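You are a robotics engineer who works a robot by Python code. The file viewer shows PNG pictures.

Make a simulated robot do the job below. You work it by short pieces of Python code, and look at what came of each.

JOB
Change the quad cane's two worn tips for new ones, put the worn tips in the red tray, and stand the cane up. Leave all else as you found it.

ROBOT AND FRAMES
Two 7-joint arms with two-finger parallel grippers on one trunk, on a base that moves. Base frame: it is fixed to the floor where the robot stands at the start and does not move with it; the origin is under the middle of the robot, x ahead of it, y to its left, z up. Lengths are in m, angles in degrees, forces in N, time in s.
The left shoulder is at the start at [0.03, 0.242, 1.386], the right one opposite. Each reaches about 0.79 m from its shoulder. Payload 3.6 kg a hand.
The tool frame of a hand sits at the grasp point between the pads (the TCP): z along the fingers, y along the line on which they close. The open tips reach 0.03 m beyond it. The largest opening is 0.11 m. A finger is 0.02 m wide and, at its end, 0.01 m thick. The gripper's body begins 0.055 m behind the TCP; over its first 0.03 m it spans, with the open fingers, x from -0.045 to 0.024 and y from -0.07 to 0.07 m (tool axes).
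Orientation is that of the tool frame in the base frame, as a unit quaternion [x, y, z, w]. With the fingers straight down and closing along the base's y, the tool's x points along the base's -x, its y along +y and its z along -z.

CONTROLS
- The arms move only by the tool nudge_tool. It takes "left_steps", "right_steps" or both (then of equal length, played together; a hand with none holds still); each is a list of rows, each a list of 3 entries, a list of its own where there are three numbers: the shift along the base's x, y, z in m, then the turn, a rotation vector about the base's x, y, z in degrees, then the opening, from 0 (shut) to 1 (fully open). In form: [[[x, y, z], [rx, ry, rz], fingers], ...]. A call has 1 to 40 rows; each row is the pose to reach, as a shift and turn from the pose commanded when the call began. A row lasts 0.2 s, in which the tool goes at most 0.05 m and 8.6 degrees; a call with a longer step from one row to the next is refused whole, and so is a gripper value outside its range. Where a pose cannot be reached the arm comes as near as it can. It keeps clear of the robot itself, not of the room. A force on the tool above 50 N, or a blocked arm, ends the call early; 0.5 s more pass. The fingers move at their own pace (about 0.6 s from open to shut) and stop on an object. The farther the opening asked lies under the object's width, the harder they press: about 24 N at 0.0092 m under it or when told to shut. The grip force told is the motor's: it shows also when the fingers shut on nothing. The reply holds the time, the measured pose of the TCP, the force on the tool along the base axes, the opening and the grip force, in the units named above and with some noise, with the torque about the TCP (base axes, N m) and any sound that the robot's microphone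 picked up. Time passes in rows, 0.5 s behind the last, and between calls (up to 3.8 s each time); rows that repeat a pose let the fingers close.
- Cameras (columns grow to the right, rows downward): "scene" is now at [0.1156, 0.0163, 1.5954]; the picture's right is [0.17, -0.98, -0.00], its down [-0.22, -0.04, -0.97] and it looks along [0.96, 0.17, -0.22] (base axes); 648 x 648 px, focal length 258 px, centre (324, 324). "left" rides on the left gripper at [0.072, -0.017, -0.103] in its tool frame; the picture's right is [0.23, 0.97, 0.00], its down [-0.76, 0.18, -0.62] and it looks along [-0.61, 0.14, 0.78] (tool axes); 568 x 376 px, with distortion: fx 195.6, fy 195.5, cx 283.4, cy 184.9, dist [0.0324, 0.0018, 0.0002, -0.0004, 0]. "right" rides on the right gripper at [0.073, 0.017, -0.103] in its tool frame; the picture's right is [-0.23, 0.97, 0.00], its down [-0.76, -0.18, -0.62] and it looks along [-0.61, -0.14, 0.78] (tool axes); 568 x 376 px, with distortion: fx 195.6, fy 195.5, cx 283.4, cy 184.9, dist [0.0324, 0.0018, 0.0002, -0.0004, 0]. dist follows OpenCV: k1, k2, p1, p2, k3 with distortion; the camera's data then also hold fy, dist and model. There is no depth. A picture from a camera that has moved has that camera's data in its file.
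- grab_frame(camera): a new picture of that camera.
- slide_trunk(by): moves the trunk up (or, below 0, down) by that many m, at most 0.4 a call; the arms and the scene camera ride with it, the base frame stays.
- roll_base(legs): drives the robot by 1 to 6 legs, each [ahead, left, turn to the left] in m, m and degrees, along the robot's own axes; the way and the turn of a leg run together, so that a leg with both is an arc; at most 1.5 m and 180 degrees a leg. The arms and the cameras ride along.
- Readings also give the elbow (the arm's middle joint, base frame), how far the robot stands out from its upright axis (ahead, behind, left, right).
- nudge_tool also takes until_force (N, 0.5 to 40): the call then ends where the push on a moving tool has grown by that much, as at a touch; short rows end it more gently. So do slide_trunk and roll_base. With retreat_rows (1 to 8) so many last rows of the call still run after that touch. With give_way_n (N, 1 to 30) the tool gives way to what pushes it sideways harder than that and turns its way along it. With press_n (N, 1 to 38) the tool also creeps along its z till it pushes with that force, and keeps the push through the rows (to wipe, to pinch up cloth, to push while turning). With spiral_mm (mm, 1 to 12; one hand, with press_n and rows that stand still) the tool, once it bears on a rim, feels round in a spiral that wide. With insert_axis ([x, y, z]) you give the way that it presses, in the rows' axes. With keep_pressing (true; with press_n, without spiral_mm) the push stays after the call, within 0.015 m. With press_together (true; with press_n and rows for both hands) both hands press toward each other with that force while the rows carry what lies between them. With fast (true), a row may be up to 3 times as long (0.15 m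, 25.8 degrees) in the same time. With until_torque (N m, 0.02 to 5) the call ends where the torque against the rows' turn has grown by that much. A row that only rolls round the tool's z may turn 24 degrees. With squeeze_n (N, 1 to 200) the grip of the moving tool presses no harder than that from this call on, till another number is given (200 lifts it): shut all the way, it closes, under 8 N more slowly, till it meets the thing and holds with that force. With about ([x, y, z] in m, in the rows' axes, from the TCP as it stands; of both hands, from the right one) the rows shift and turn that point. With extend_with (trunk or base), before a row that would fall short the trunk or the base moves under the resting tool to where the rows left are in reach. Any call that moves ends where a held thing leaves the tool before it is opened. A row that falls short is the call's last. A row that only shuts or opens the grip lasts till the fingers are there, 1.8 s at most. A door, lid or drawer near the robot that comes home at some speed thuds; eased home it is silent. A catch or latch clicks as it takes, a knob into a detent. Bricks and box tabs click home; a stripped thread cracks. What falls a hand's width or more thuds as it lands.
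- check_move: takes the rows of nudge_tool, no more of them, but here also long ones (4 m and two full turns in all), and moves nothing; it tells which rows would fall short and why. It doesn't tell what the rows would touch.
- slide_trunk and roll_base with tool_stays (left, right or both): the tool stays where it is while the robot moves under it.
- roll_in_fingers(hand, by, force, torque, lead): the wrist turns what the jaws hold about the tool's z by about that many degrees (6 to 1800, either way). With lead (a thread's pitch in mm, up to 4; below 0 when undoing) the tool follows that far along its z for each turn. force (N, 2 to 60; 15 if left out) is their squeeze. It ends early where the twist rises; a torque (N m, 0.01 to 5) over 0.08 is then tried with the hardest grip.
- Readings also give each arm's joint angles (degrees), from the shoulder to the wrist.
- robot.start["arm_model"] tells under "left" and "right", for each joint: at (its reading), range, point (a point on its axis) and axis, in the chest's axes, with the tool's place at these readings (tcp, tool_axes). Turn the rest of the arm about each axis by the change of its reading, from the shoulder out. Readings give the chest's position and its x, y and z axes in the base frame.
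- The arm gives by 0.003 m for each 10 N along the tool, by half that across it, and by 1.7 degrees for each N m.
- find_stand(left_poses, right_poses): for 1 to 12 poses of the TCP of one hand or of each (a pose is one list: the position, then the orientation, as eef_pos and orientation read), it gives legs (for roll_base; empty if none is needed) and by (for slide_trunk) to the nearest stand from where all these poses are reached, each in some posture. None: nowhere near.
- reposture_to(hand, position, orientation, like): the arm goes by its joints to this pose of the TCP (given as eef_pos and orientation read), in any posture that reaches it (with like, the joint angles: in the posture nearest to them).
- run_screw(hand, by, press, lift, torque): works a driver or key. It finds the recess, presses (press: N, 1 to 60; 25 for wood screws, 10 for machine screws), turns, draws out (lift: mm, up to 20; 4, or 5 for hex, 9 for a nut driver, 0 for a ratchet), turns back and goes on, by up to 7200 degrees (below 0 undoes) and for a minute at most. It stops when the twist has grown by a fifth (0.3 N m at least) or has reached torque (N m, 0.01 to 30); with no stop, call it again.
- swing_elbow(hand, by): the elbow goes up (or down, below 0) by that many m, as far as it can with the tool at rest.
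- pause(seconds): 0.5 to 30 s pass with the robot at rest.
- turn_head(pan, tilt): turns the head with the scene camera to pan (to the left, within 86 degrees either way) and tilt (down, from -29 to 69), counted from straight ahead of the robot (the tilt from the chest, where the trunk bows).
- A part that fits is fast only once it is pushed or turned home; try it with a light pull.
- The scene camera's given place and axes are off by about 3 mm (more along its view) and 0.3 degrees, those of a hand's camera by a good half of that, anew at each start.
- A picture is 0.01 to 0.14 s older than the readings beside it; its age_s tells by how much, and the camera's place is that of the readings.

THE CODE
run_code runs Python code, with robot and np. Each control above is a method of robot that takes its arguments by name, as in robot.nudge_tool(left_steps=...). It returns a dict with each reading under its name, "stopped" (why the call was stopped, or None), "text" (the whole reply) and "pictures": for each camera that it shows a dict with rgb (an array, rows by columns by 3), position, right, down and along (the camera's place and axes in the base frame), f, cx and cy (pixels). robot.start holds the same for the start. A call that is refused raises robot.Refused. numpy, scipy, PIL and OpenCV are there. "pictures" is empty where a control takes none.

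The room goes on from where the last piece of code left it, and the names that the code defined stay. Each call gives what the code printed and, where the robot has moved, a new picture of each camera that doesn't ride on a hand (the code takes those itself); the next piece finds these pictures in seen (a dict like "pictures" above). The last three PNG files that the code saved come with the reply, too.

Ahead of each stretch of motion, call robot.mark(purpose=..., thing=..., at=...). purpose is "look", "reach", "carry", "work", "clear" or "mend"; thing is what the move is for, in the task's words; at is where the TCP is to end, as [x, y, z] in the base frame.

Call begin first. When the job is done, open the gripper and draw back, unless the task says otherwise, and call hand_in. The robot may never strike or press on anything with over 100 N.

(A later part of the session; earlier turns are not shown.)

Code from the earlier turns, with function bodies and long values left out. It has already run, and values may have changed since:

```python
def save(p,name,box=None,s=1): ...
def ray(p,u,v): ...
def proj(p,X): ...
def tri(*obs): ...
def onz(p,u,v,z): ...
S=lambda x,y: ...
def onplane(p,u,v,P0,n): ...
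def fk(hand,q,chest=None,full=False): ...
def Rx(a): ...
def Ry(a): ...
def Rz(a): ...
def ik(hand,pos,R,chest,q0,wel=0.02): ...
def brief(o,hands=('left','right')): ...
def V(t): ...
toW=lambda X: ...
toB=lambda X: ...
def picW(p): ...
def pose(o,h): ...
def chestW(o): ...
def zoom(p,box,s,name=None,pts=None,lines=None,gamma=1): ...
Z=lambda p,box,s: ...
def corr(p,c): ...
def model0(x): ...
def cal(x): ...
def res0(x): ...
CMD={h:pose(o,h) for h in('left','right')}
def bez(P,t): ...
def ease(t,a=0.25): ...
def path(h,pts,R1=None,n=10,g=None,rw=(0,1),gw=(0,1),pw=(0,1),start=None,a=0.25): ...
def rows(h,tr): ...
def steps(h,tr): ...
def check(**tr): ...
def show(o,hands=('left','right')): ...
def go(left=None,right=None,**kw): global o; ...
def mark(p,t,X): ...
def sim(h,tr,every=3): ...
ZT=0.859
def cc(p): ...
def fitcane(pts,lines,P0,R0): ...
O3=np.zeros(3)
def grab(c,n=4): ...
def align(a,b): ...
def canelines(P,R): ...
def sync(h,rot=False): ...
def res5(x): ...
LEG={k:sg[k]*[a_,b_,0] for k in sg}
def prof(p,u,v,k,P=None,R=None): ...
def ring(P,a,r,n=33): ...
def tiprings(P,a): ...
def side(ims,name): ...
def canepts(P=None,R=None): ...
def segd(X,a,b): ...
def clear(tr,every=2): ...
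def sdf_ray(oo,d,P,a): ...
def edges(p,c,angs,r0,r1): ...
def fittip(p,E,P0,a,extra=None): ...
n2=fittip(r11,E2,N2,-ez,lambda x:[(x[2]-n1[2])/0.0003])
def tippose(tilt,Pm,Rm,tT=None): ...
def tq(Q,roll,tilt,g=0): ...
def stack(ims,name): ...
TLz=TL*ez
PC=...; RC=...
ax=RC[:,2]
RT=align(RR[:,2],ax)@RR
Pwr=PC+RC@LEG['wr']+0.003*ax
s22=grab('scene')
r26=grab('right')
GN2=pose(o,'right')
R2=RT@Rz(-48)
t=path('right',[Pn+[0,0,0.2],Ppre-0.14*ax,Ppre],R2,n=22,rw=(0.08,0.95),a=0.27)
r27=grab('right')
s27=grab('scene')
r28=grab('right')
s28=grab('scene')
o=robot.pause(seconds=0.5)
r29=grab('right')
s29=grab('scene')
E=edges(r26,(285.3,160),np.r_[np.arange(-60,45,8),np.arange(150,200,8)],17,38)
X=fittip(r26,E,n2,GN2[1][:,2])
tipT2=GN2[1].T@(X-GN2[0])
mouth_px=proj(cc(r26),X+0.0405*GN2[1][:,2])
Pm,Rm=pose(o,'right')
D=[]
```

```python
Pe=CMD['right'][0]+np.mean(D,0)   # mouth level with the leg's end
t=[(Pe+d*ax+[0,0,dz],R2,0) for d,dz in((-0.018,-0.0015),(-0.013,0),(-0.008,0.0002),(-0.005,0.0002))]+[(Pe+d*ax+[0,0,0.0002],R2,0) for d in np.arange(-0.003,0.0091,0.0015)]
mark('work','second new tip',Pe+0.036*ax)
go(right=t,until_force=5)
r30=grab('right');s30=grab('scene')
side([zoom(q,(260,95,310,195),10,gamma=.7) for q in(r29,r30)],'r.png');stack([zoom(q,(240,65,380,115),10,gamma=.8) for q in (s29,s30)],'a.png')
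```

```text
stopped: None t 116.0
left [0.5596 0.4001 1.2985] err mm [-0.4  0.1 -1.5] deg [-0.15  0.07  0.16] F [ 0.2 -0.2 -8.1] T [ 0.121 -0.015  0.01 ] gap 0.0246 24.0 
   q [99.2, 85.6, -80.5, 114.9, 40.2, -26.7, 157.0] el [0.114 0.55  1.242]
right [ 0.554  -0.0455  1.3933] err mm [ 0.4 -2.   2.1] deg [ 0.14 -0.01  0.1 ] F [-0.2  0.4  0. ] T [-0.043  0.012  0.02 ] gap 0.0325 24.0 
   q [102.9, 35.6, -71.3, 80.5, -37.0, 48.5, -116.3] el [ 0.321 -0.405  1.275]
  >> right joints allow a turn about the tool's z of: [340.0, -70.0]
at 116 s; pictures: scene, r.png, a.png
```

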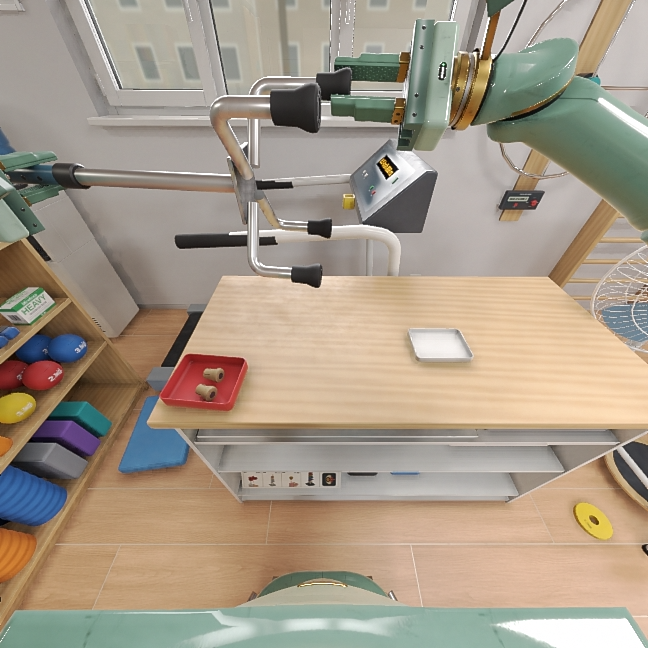

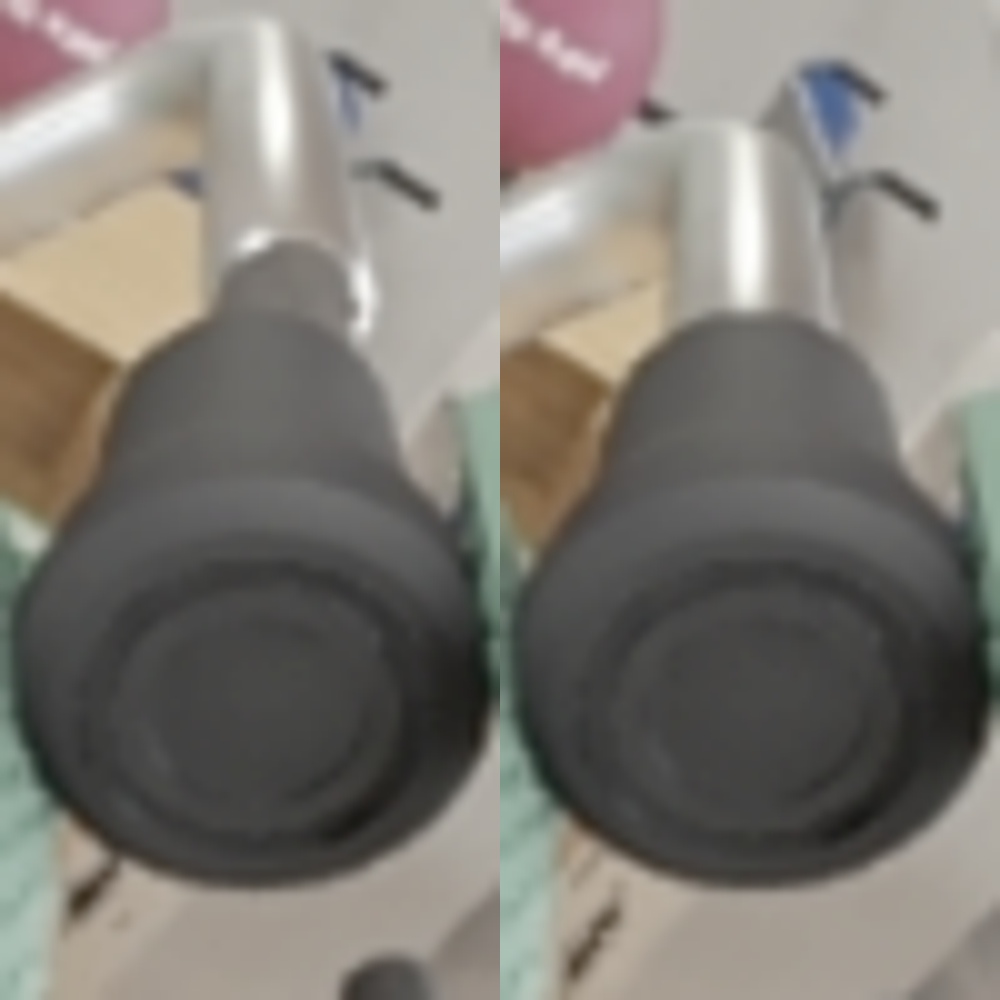

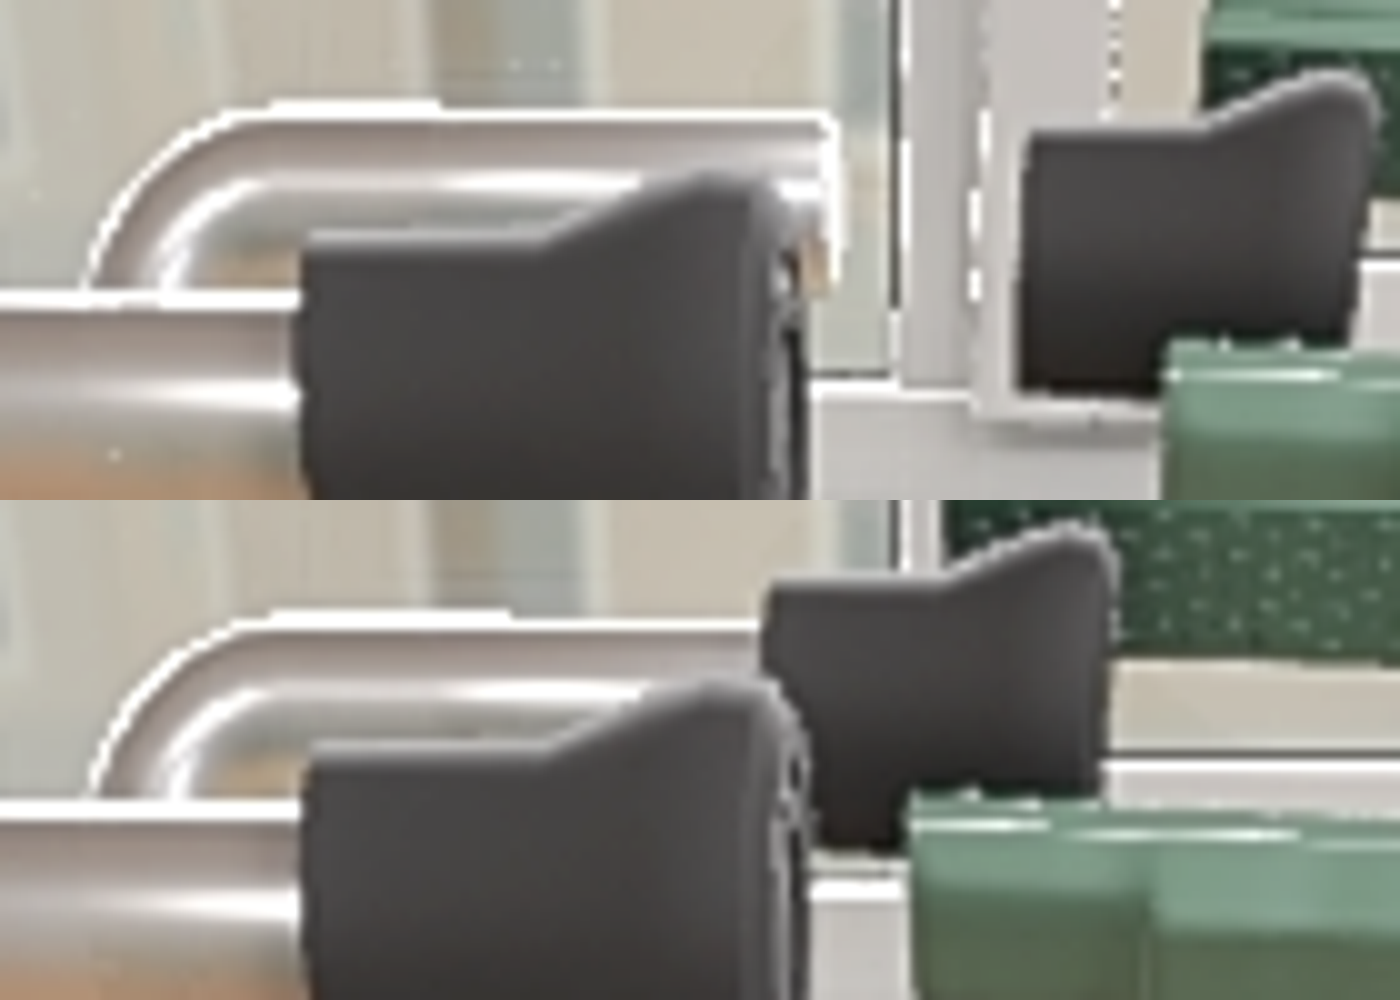

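```python
Pe2=Pe+[0,0,-0.001]
t=[(Pe2+(0.009+0.0015*i)*ax,RT@Rz(max(-48-4*i,-62)),0) for i in range(1,9)]
go(right=t,until_force=13)
r31=grab('right');s31=grab('scene')
side([zoom(q,(260,95,310,195),10,gamma=.7) for q in(r30,r31)],'r.png');stack([zoom(q,(240,60,380,115),9,gamma=.8) for q in (s30,s31)],'a.png')
```

```text
stopped: None t 117.9
left [0.5604 0.4022 1.2992] err mm [ 0.4  2.2 -0.8] deg [-0.    0.18  0.24] F [ 0.1  4.4 -9.9] T [ 0.096 -0.087 -0.03 ] gap 0.0246 24.3 
   q [99.2, 85.8, -80.6, 114.7, 40.3, -26.4, 156.7] el [0.111 0.55  1.244]
right [ 0.5557 -0.036   1.3917] err mm [ 0.6 -4.4  1.5] deg [ 0.54 -0.03 -0.51] F [ 0.5 -4.9  0.9] T [ 0.063  0.01  -0.03 ] gap 0.0325 23.5 
   q [100.9, 34.1, -68.5, 80.8, -41.2, 47.3, -127.1] el [ 0.327 -0.398  1.268]
  >> right joints allow a turn about the tool's z of: [360.0, -50.0]
at 118 s; pictures: scene, r.png, a.png
```

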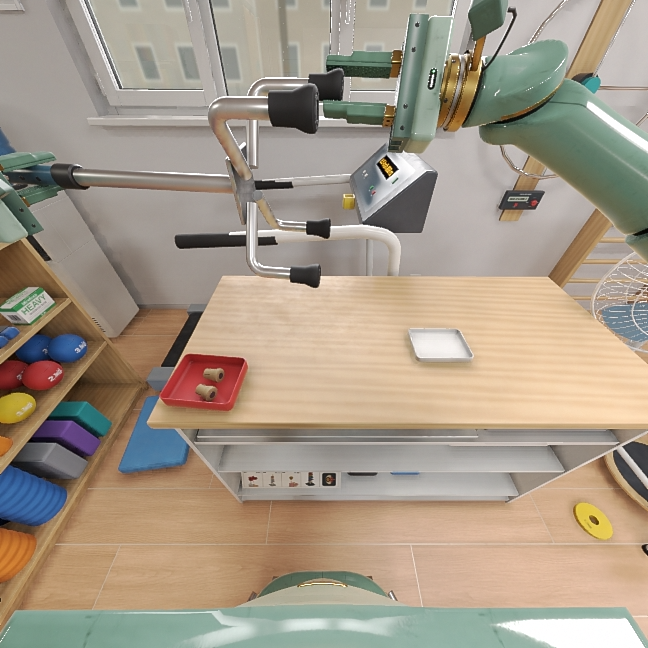

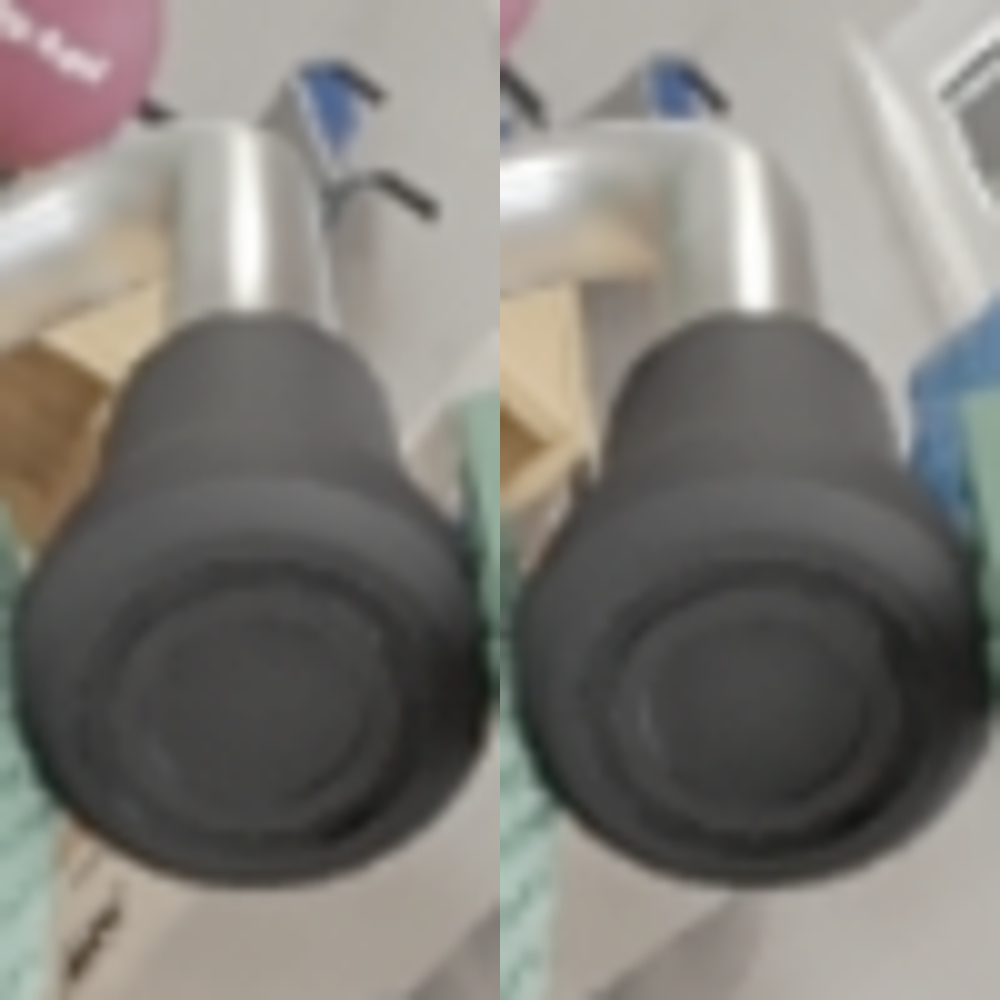

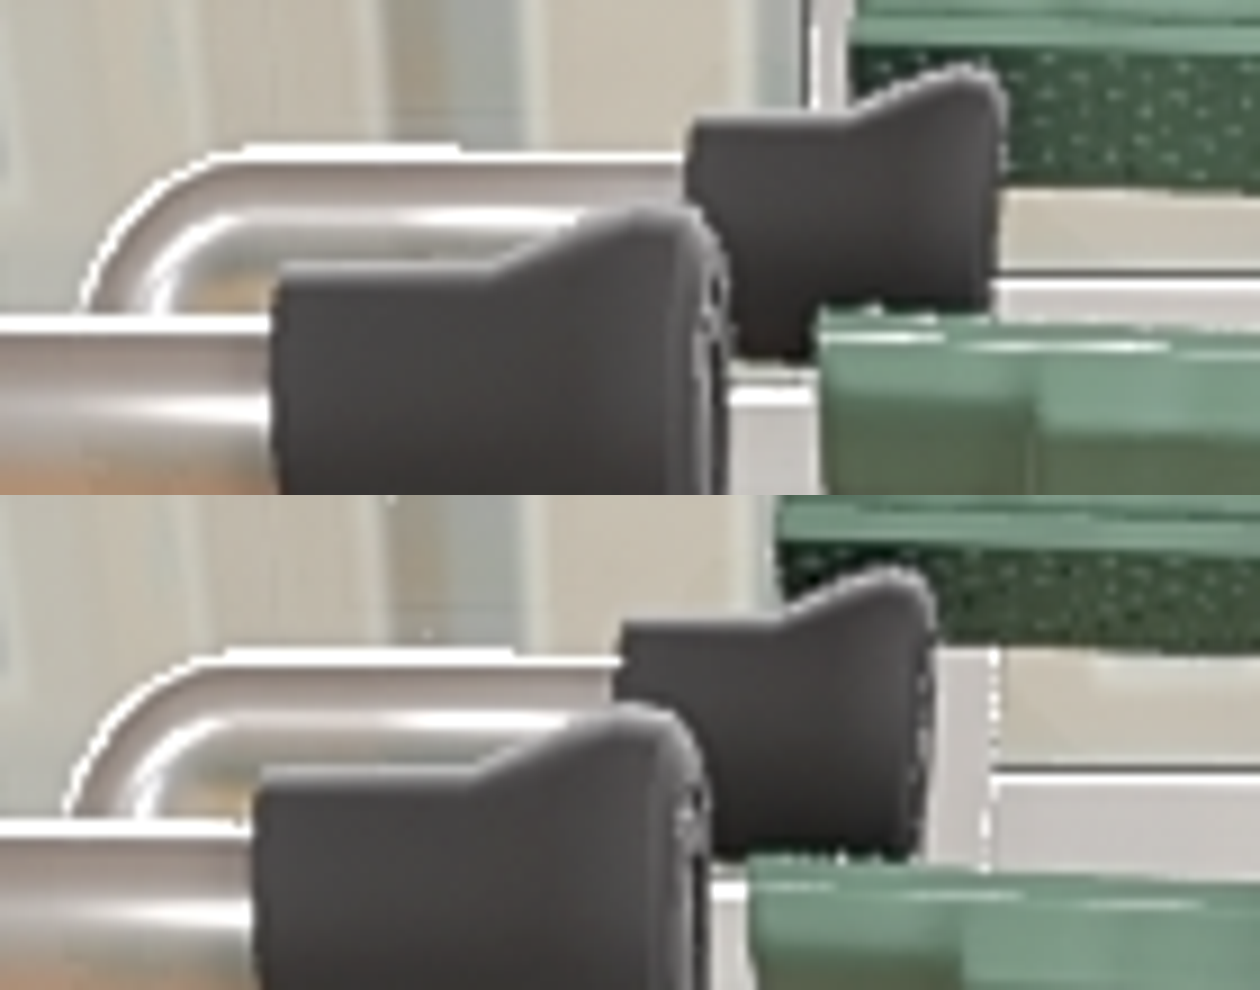

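```python
t=[(Pe2+(0.021+0.002*i)*ax,RT@Rz(-62-0.7*i),0) for i in range(1,13)]
go(right=t,until_force=18)
r32=grab('right');s32=grab('scene')
side([zoom(q,(260,95,310,195),10,gamma=.7) for q in(r31,r32)],'r.png');stack([zoom(q,(240,60,380,115),9,gamma=.8) for q in (s22,s32)],'a.png')
```

```text
stopped: None t 120.7
left [0.5603 0.4086 1.2969] err mm [ 0.3  8.6 -3.1] deg [-0.18  0.18  0.93] F [ -0.   21.  -13.4] T [-0.04  -0.059 -0.08 ] gap 0.0245 23.8 
   q [99.1, 86.3, -80.7, 114.3, 40.4, -26.0, 156.4] el [0.109 0.551 1.24 ]
right [ 0.5618 -0.0191  1.3948] err mm [  3.4 -11.2   4.1] deg [ 0.81  0.14 -0.72] F [  0.3 -20.9   5.3] T [0.113 0.006 0.   ] gap 0.0325 24.3 
   q [100.4, 31.0, -67.1, 79.0, -43.9, 46.3, -133.5] el [ 0.334 -0.38   1.266]
  >> right joints allow a turn about the tool's z of: [360.0, -40.0]
at 121 s; pictures: scene, r.png, a.png
```

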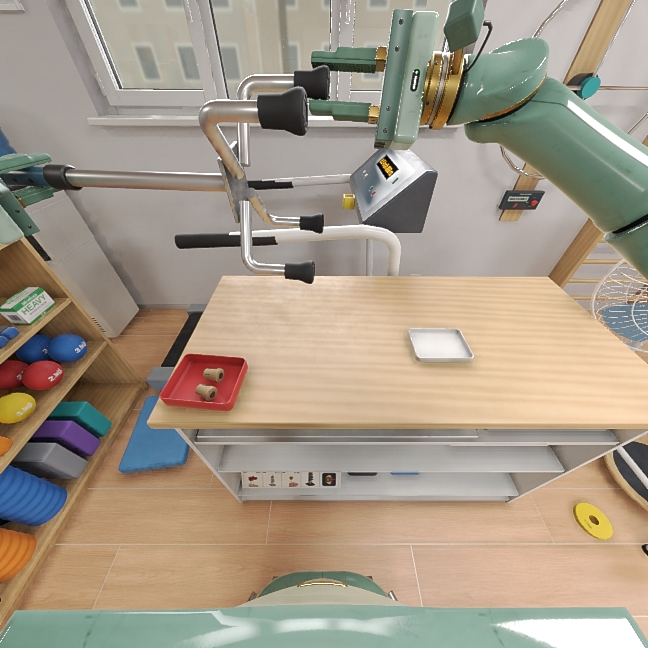

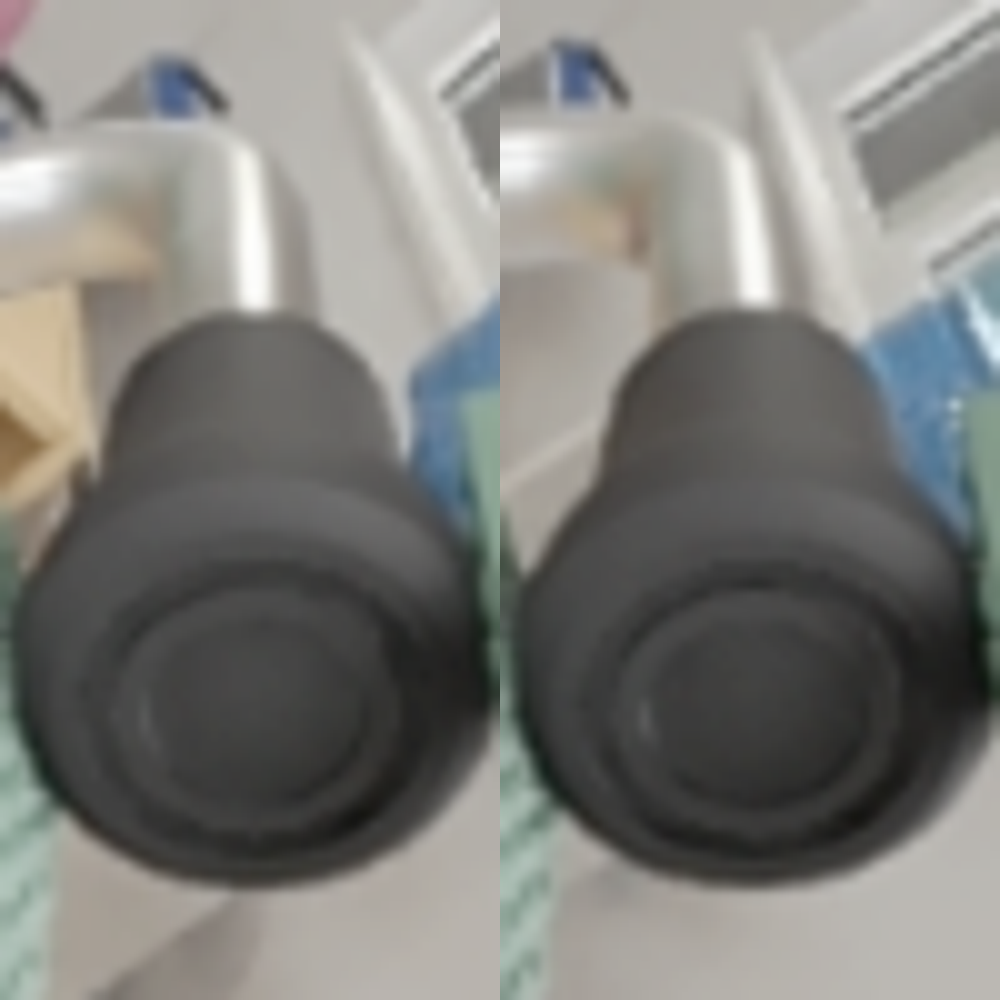

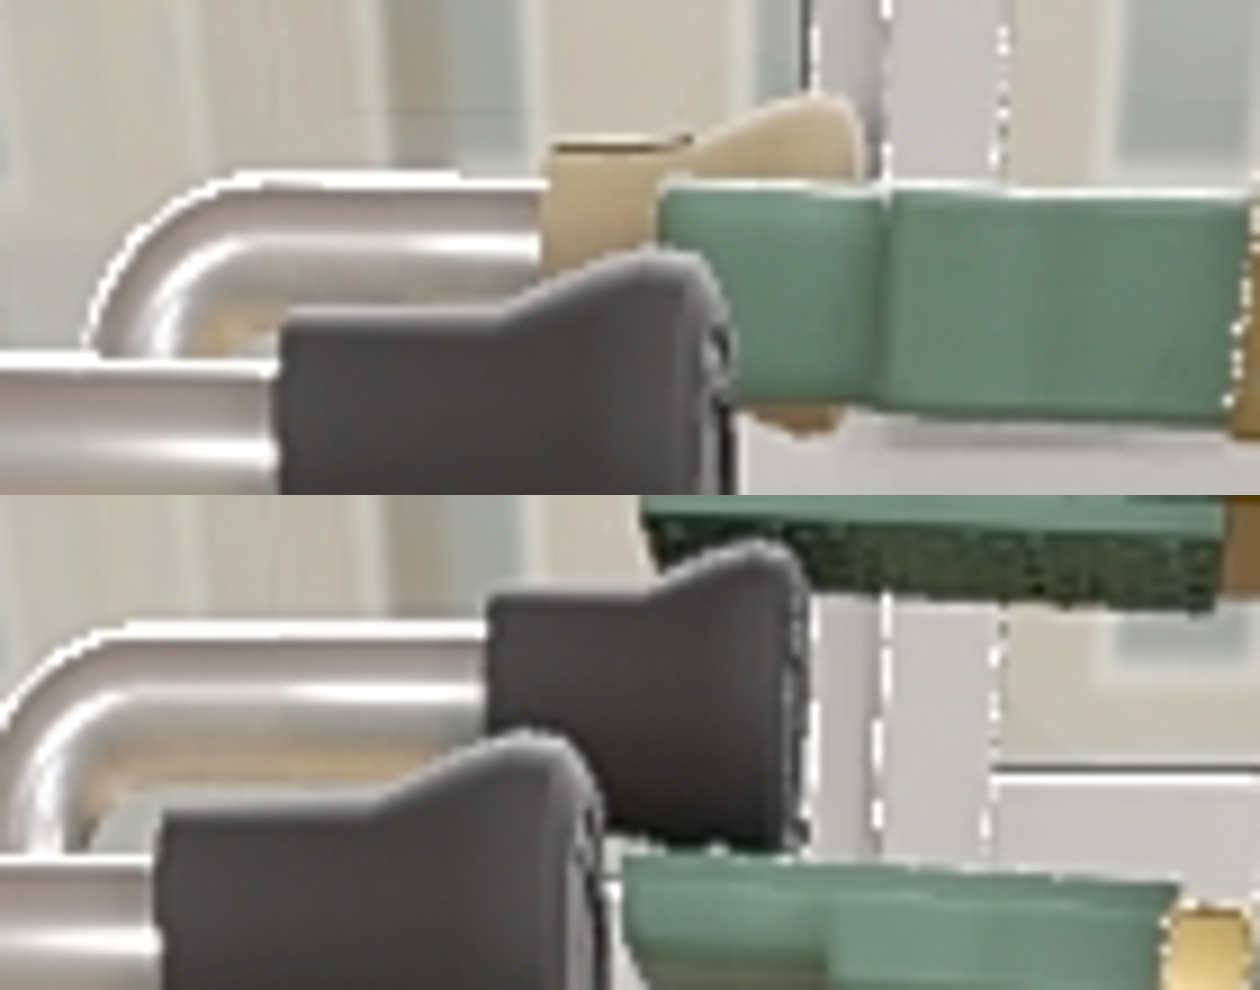

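```python
t=[(Pe2+(0.045+0.0008*i)*ax,RT@Rz(-70.4+3.5*i),0) for i in range(1,10)]
go(right=t,until_force=7)
r33=grab('right');s33=grab('scene')
side([zoom(q,(260,95,310,195),10,gamma=.7) for q in(r32,r33)],'r.png');stack([zoom(q,(220,55,360,110),9,gamma=.8) for q in (s22,s32,s33)],'a.png')
```

```text
stopped: None t 123.0
left [0.5613 0.4083 1.2991] err mm [ 1.3  8.3 -0.9] deg [-0.29  0.32  0.75] F [  0.1  17.6 -12.9] T [-0.071  0.011 -0.06 ] gap 0.0246 23.4 
   q [99.4, 86.2, -80.8, 114.3, 40.9, -26.2, 156.1] el [0.11  0.549 1.242]
right [ 0.5615 -0.01    1.3939] err mm [ 2.2 -9.2  3.1] deg [ 0.57 -0.35 -0.82] F [ -0.  -18.5   3.4] T [ 0.082 -0.088 -0.02 ] gap 0.0325 24.6 
   q [104.9, 31.1, -74.5, 78.7, -34.3, 43.1, -107.0] el [ 0.332 -0.384  1.286]
  >> right joints allow a turn about the tool's z of: [340.0, -80.0]
  >> heard: snap
at 123 s; pictures: scene, r.png, a.png
```

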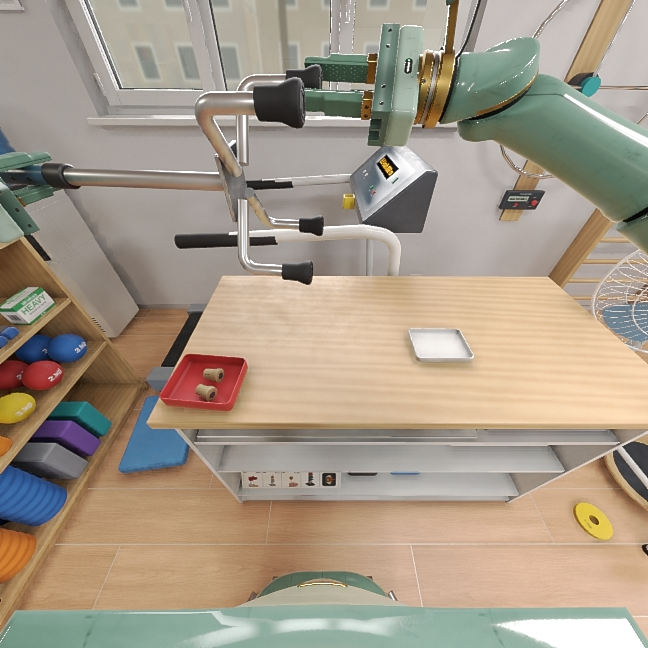

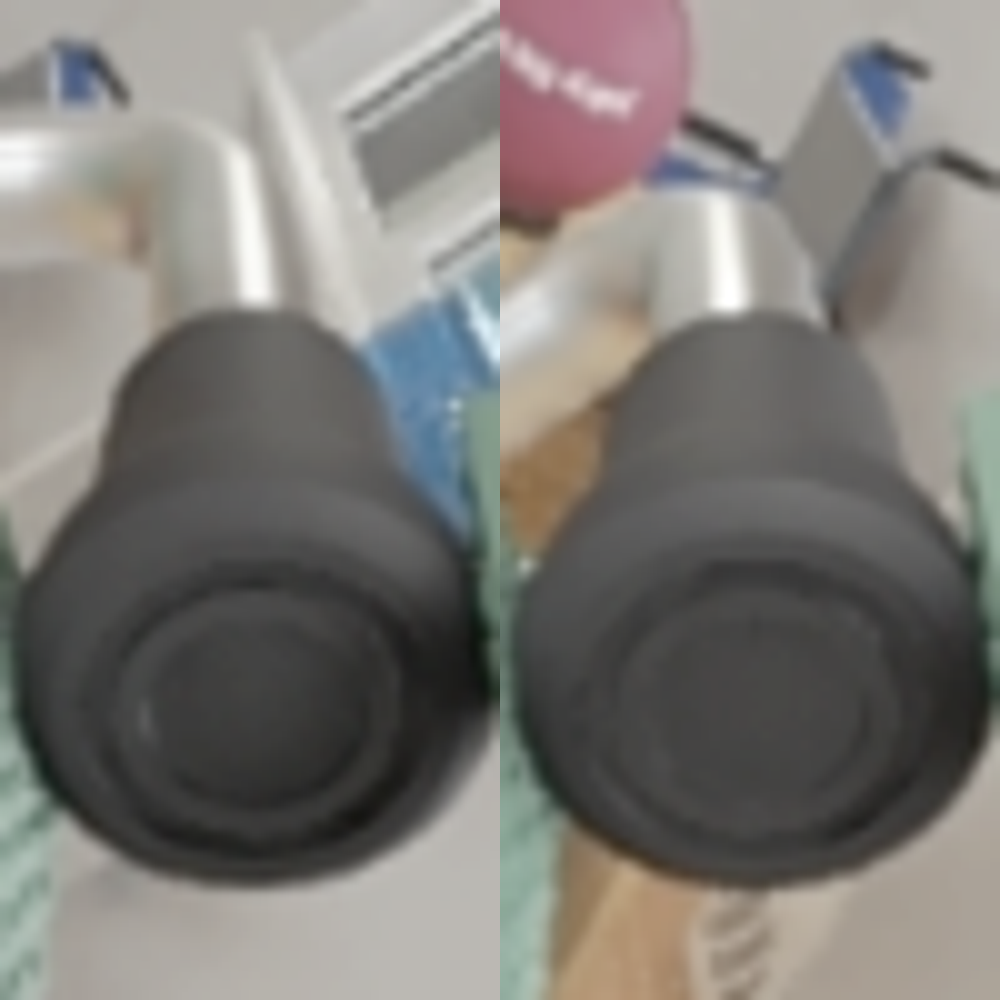

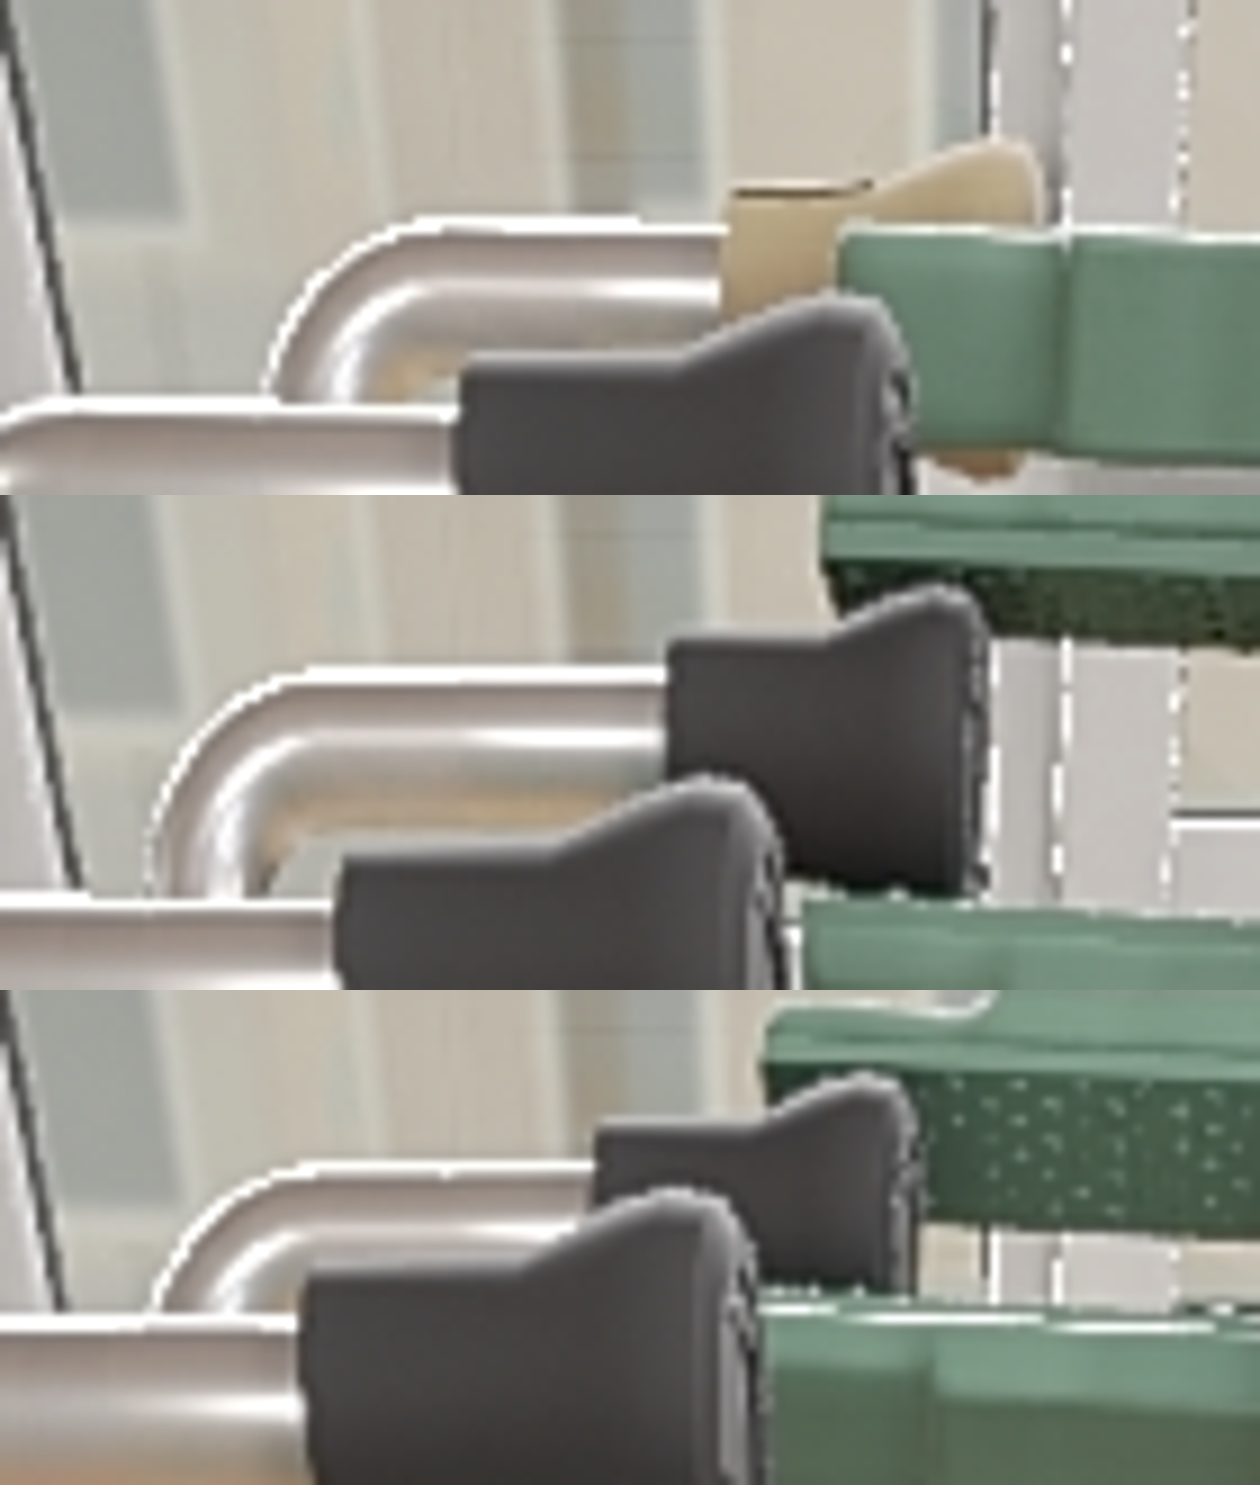

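```python
Ph2=CMD['right'][0].copy()
mark('work','second new tip',Ph2-0.022*ax)
go(right=path('right',[Ph2-0.022*ax],n=6))
r34=grab('right');s34=grab('scene')
stack([zoom(q,(220,55,360,110),9,gamma=.8) for q in (s22,s34)],'b.png')
zoom(s34,(230,50,350,160),9,'a.png',gamma=.8);zoom(s34,(240,205,350,305),10,'c.png',gamma=.8)
```

```text
stopped: None t 124.6
left [0.5606 0.3981 1.3004] err mm [ 0.6 -1.9  0.4] deg [0.11 0.04 0.06] F [-0.3 -5.1 -8. ] T [ 0.186 -0.033  0.06 ] gap 0.0246 23.7 
   q [99.5, 85.5, -80.6, 115.1, 40.3, -27.1, 156.9] el [0.116 0.548 1.241]
right [ 0.5562 -0.0216  1.3912] err mm [-0.2  0.9  0.8] deg [ 0.22 -0.05 -0.28] F [-0.9  5.3 -1.2] T [-0.03   0.027  0.   ] gap 0.0325 23.7 
   q [104.5, 33.0, -74.2, 79.9, -34.6, 44.7, -107.1] el [ 0.329 -0.389  1.281]
  >> right joints allow a turn about the tool's z of: [340.0, -80.0]
at 125 s; pictures: scene, b.png, a.png, c.png
```

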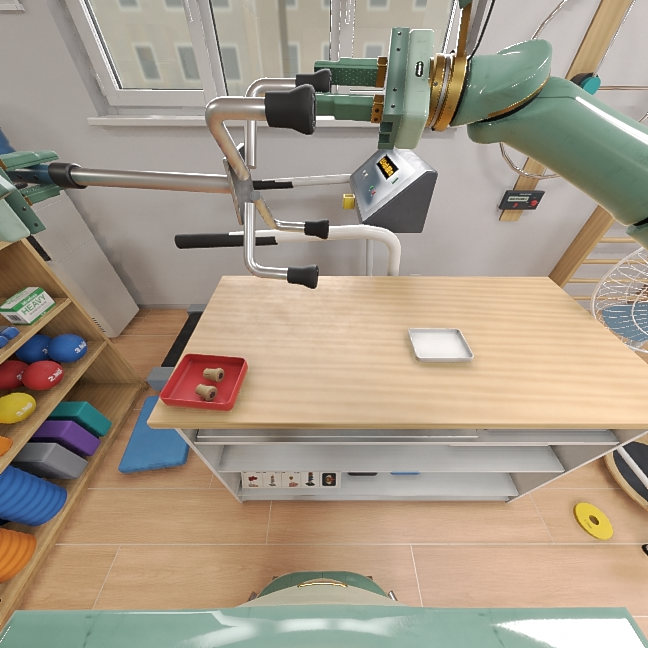

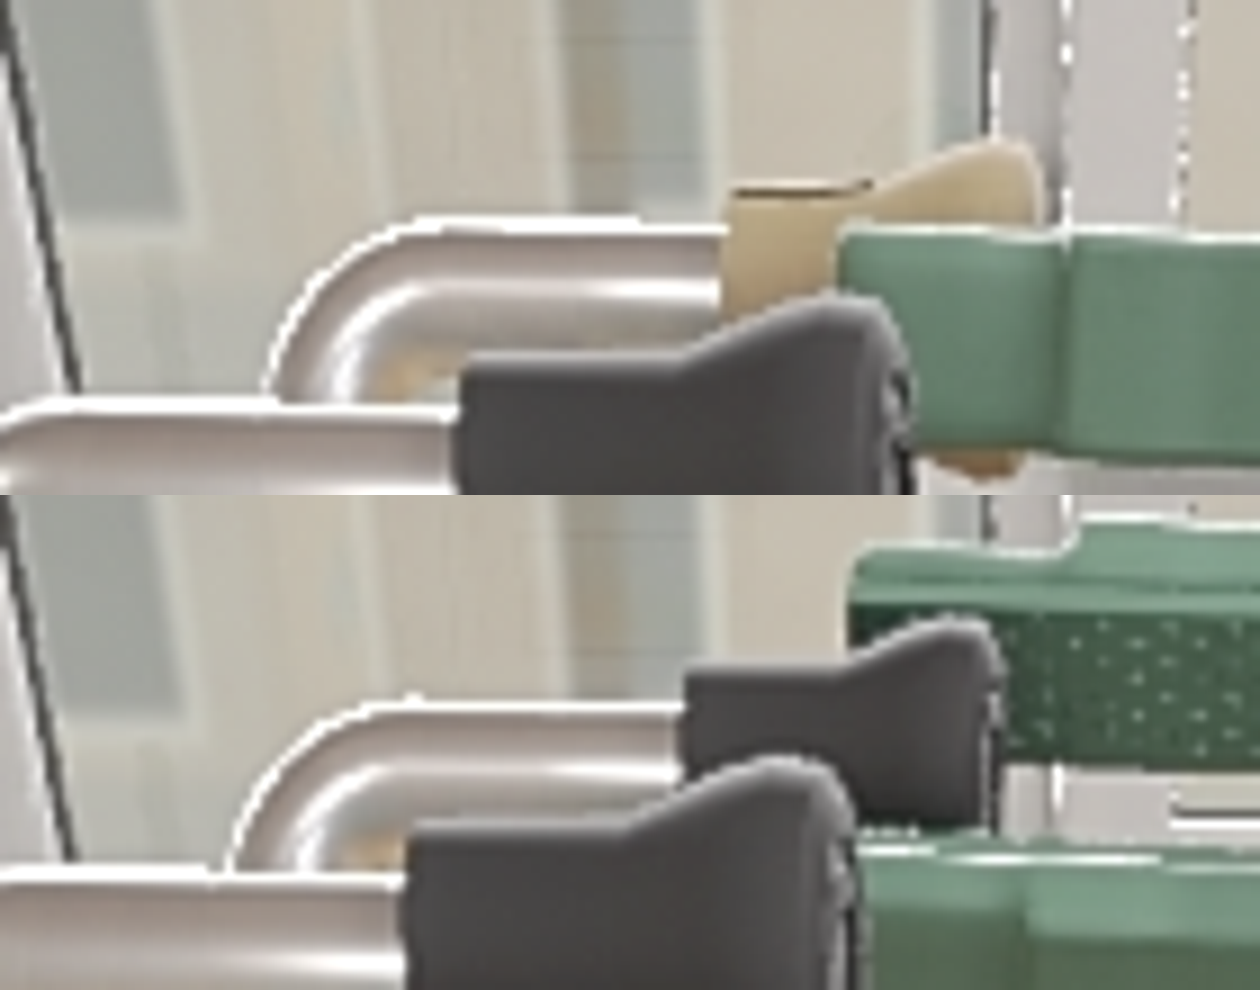

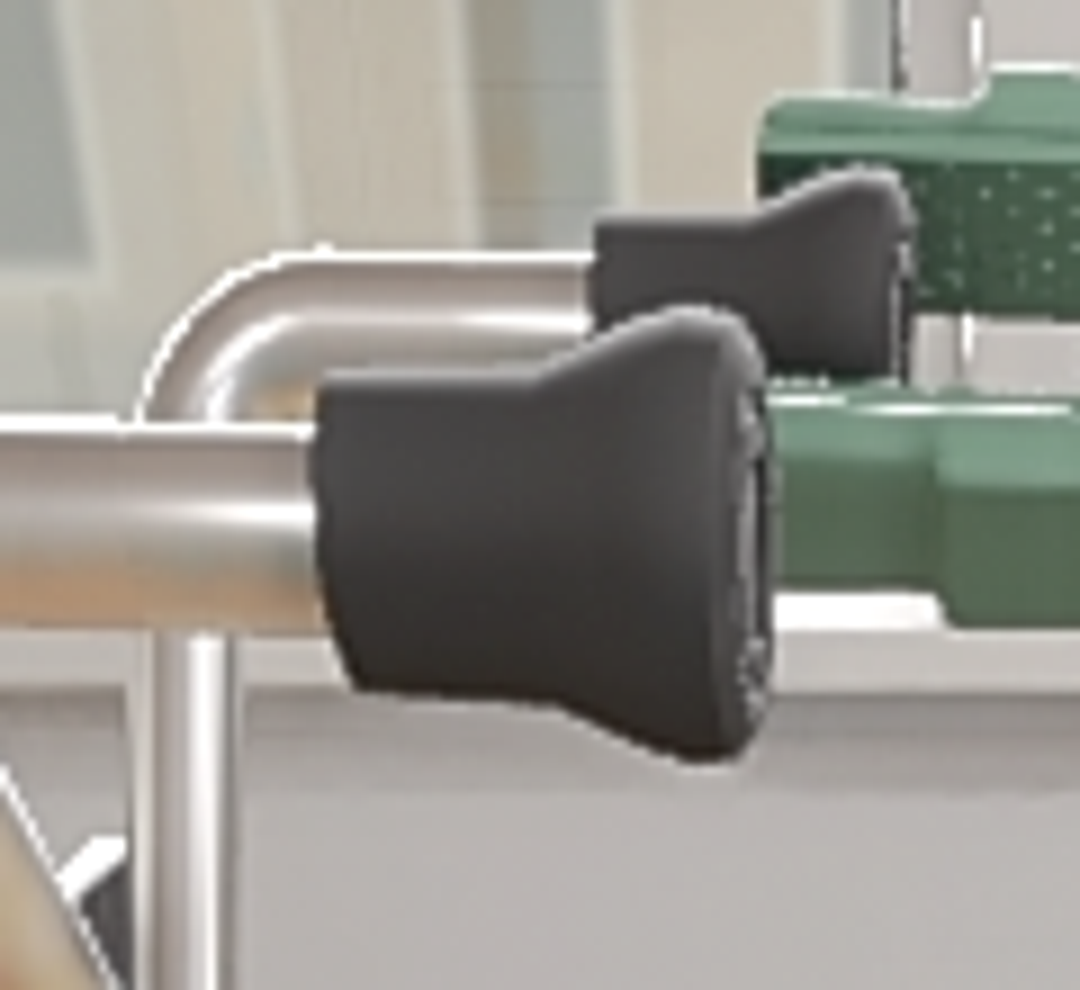

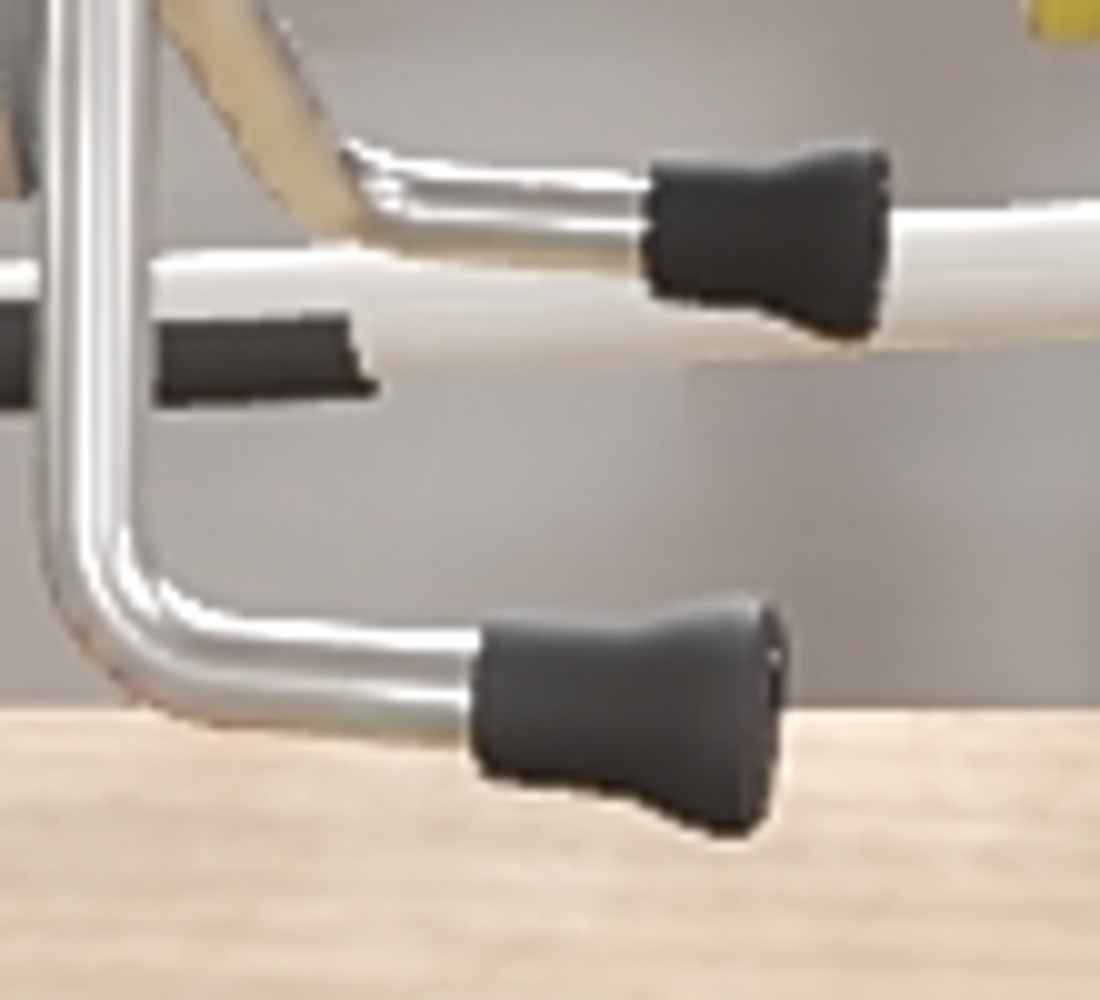

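```python
A_=Z(s34,(230,50),9);B_=Z(s34,(240,205),10)
PC,RC=fitcane([(LEG['wr'],A_(904,345)),(LEG['wr']+TLz,A_(600,334)),(LEG['bn'],A_(750,540)),(LEG['bn']+TLz,A_(338,527)),(LEG['wl'],B_(768,717)),(LEG['wl']+TLz,B_(487,695)),(LEG['bk'],B_(882,243)),(LEG['bk']+TLz,B_(652,227))],
  [(O3,(s34,89,178))],PC,RC)
Pl,Rl=pose(o,'left');print('grip in cane',RC.T@(Pl-PC))
RelR=Rl.T@RC;RelP=Rl.T@(PC-Pl)
RF=Rz(0)@RelR.T;PF=np.array([0.600,-0.022,ZT])-RF@RelP;print(PF,RF)
P0,R0=CMD['right'];Pr=P0+0.004*ax
t0=[(Pr,R0,0.35),(Pr,R0,0.55)]
n=30
tR=path('right',[Pr-0.12*ax,(0.46,-0.27,1.30)],None,n=n,g=0.8,start=t0[-1],pw=(0,0.4),gw=(0,0.3))
tL=path('left',[(0.575,0.25,1.35),PF+[0,0.01,0.07],PF+[0,0,0.012]],RF,n=n,pw=(0.13,1),rw=(0.13,0.92),a=0.3)
check(left=[(*CMD['left'],0)]*2+tL,right=t0+tR)
for (P,R,g),(Pq,_,_) in zip(tL,tR):
    F=np.array([P+R@(RelP+RelR@v) for v in LEG.values()]);print(P.round(3),F[:,2].min().round(3),F[:,1].min().round(3),F[:,1].max().round(3),'R',Pq.round(3))
```

```text
res [-0.  -0.2 -0.1  0.3  0.2 -0.  -0.4  0.2  0.7 -0.  -0.2 -0.2  0.3  0.1 -0.3  0.2  0.5]
grip in cane [ 0.0025 -0.0017  0.4076]
[ 0.6025 -0.0237  1.2666] [[-0.0365 -0.0954  0.9948]
 [-0.0099  0.9954  0.0951]
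 [-0.9993 -0.0063 -0.0373]]
left max step (np.float64(0.0306), np.float64(5.45))
right max step (np.float64(0.0358), np.float64(0.0))
every row is in reach
[0.56 0.4  1.3 ] 1.2 -0.013 0.006 R [ 0.556 -0.023  1.39 ]
[0.56 0.4  1.3 ] 1.2 -0.013 0.006 R [ 0.554 -0.036  1.39 ]
[0.56 0.4  1.3 ] 1.2 -0.013 0.006 R [ 0.55  -0.059  1.387]
[0.56 0.4  1.3 ] 1.2 -0.013 0.006 R [ 0.543 -0.086  1.383]
[0.56  0.398 1.301] 1.197 -0.014 0.004 R [ 0.535 -0.113  1.376]
[0.561 0.393 1.302] 1.19 -0.021 0.001 R [ 0.525 -0.141  1.367]
[0.562 0.385 1.305] 1.179 -0.032 -0.004 R [ 0.513 -0.169  1.356]
[0.563 0.372 1.308] 1.164 -0.047 -0.01 R [ 0.5   -0.197  1.342]
[0.564 0.357 1.312] 1.145 -0.065 -0.018 R [ 0.485 -0.226  1.327]
[0.566 0.337 1.316] 1.121 -0.085 -0.025 R [ 0.472 -0.25   1.313]
[0.569 0.312 1.321] 1.095 -0.106 -0.032 R [ 0.463 -0.265  1.303]
[0.572 0.283 1.325] 1.067 -0.129 -0.039 R [ 0.46 -0.27  1.3 ]
[0.575 0.253 1.328] 1.04 -0.148 -0.044 R [ 0.46 -0.27  1.3 ]
[0.578 0.223 1.33 ] 1.016 -0.165 -0.047 R [ 0.46 -0.27  1.3 ]
[0.581 0.193 1.331] 0.992 -0.177 -0.048 R [ 0.46 -0.27  1.3 ]
[0.584 0.163 1.331] 0.971 -0.186 -0.045 R [ 0.46 -0.27  1.3 ]
[0.587 0.134 1.33 ] 0.952 -0.191 -0.04 R [ 0.46 -0.27  1.3 ]
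[0.59  0.107 1.328] 0.935 -0.191 -0.032 R [ 0.46 -0.27  1.3 ]
[0.592 0.081 1.325] 0.92 -0.188 -0.021 R [ 0.46 -0.27  1.3 ]
[0.595 0.057 1.321] 0.909 -0.179 -0.007 R [ 0.46 -0.27  1.3 ]
[0.597 0.036 1.316] 0.899 -0.167 0.01 R [ 0.46 -0.27  1.3 ]
[0.599 0.017 1.311] 0.893 -0.155 0.024 R [ 0.46 -0.27  1.3 ]
[0.6   0.002 1.304] 0.888 -0.144 0.037 R [ 0.46 -0.27  1.3 ]
[ 0.601 -0.009  1.298] 0.884 -0.132 0.048 R [ 0.46 -0.27  1.3 ]
[ 0.602 -0.015  1.293] 0.881 -0.122 0.058 R [ 0.46 -0.27  1.3 ]
[ 0.602 -0.02   1.288] 0.879 -0.115 0.065 R [ 0.46 -0.27  1.3 ]
[ 0.602 -0.022  1.284] 0.876 -0.111 0.069 R [ 0.46 -0.27  1.3 ]
[ 0.602 -0.023  1.281] 0.873 -0.111 0.069 R [ 0.46 -0.27  1.3 ]
[ 0.602 -0.024  1.279] 0.872 -0.112 0.068 R [ 0.46 -0.27  1.3 ]
[ 0.602 -0.024  1.279] 0.871 -0.112 0.068 R [ 0.46 -0.27  1.3 ]
at 125 s; pictures: scene
```

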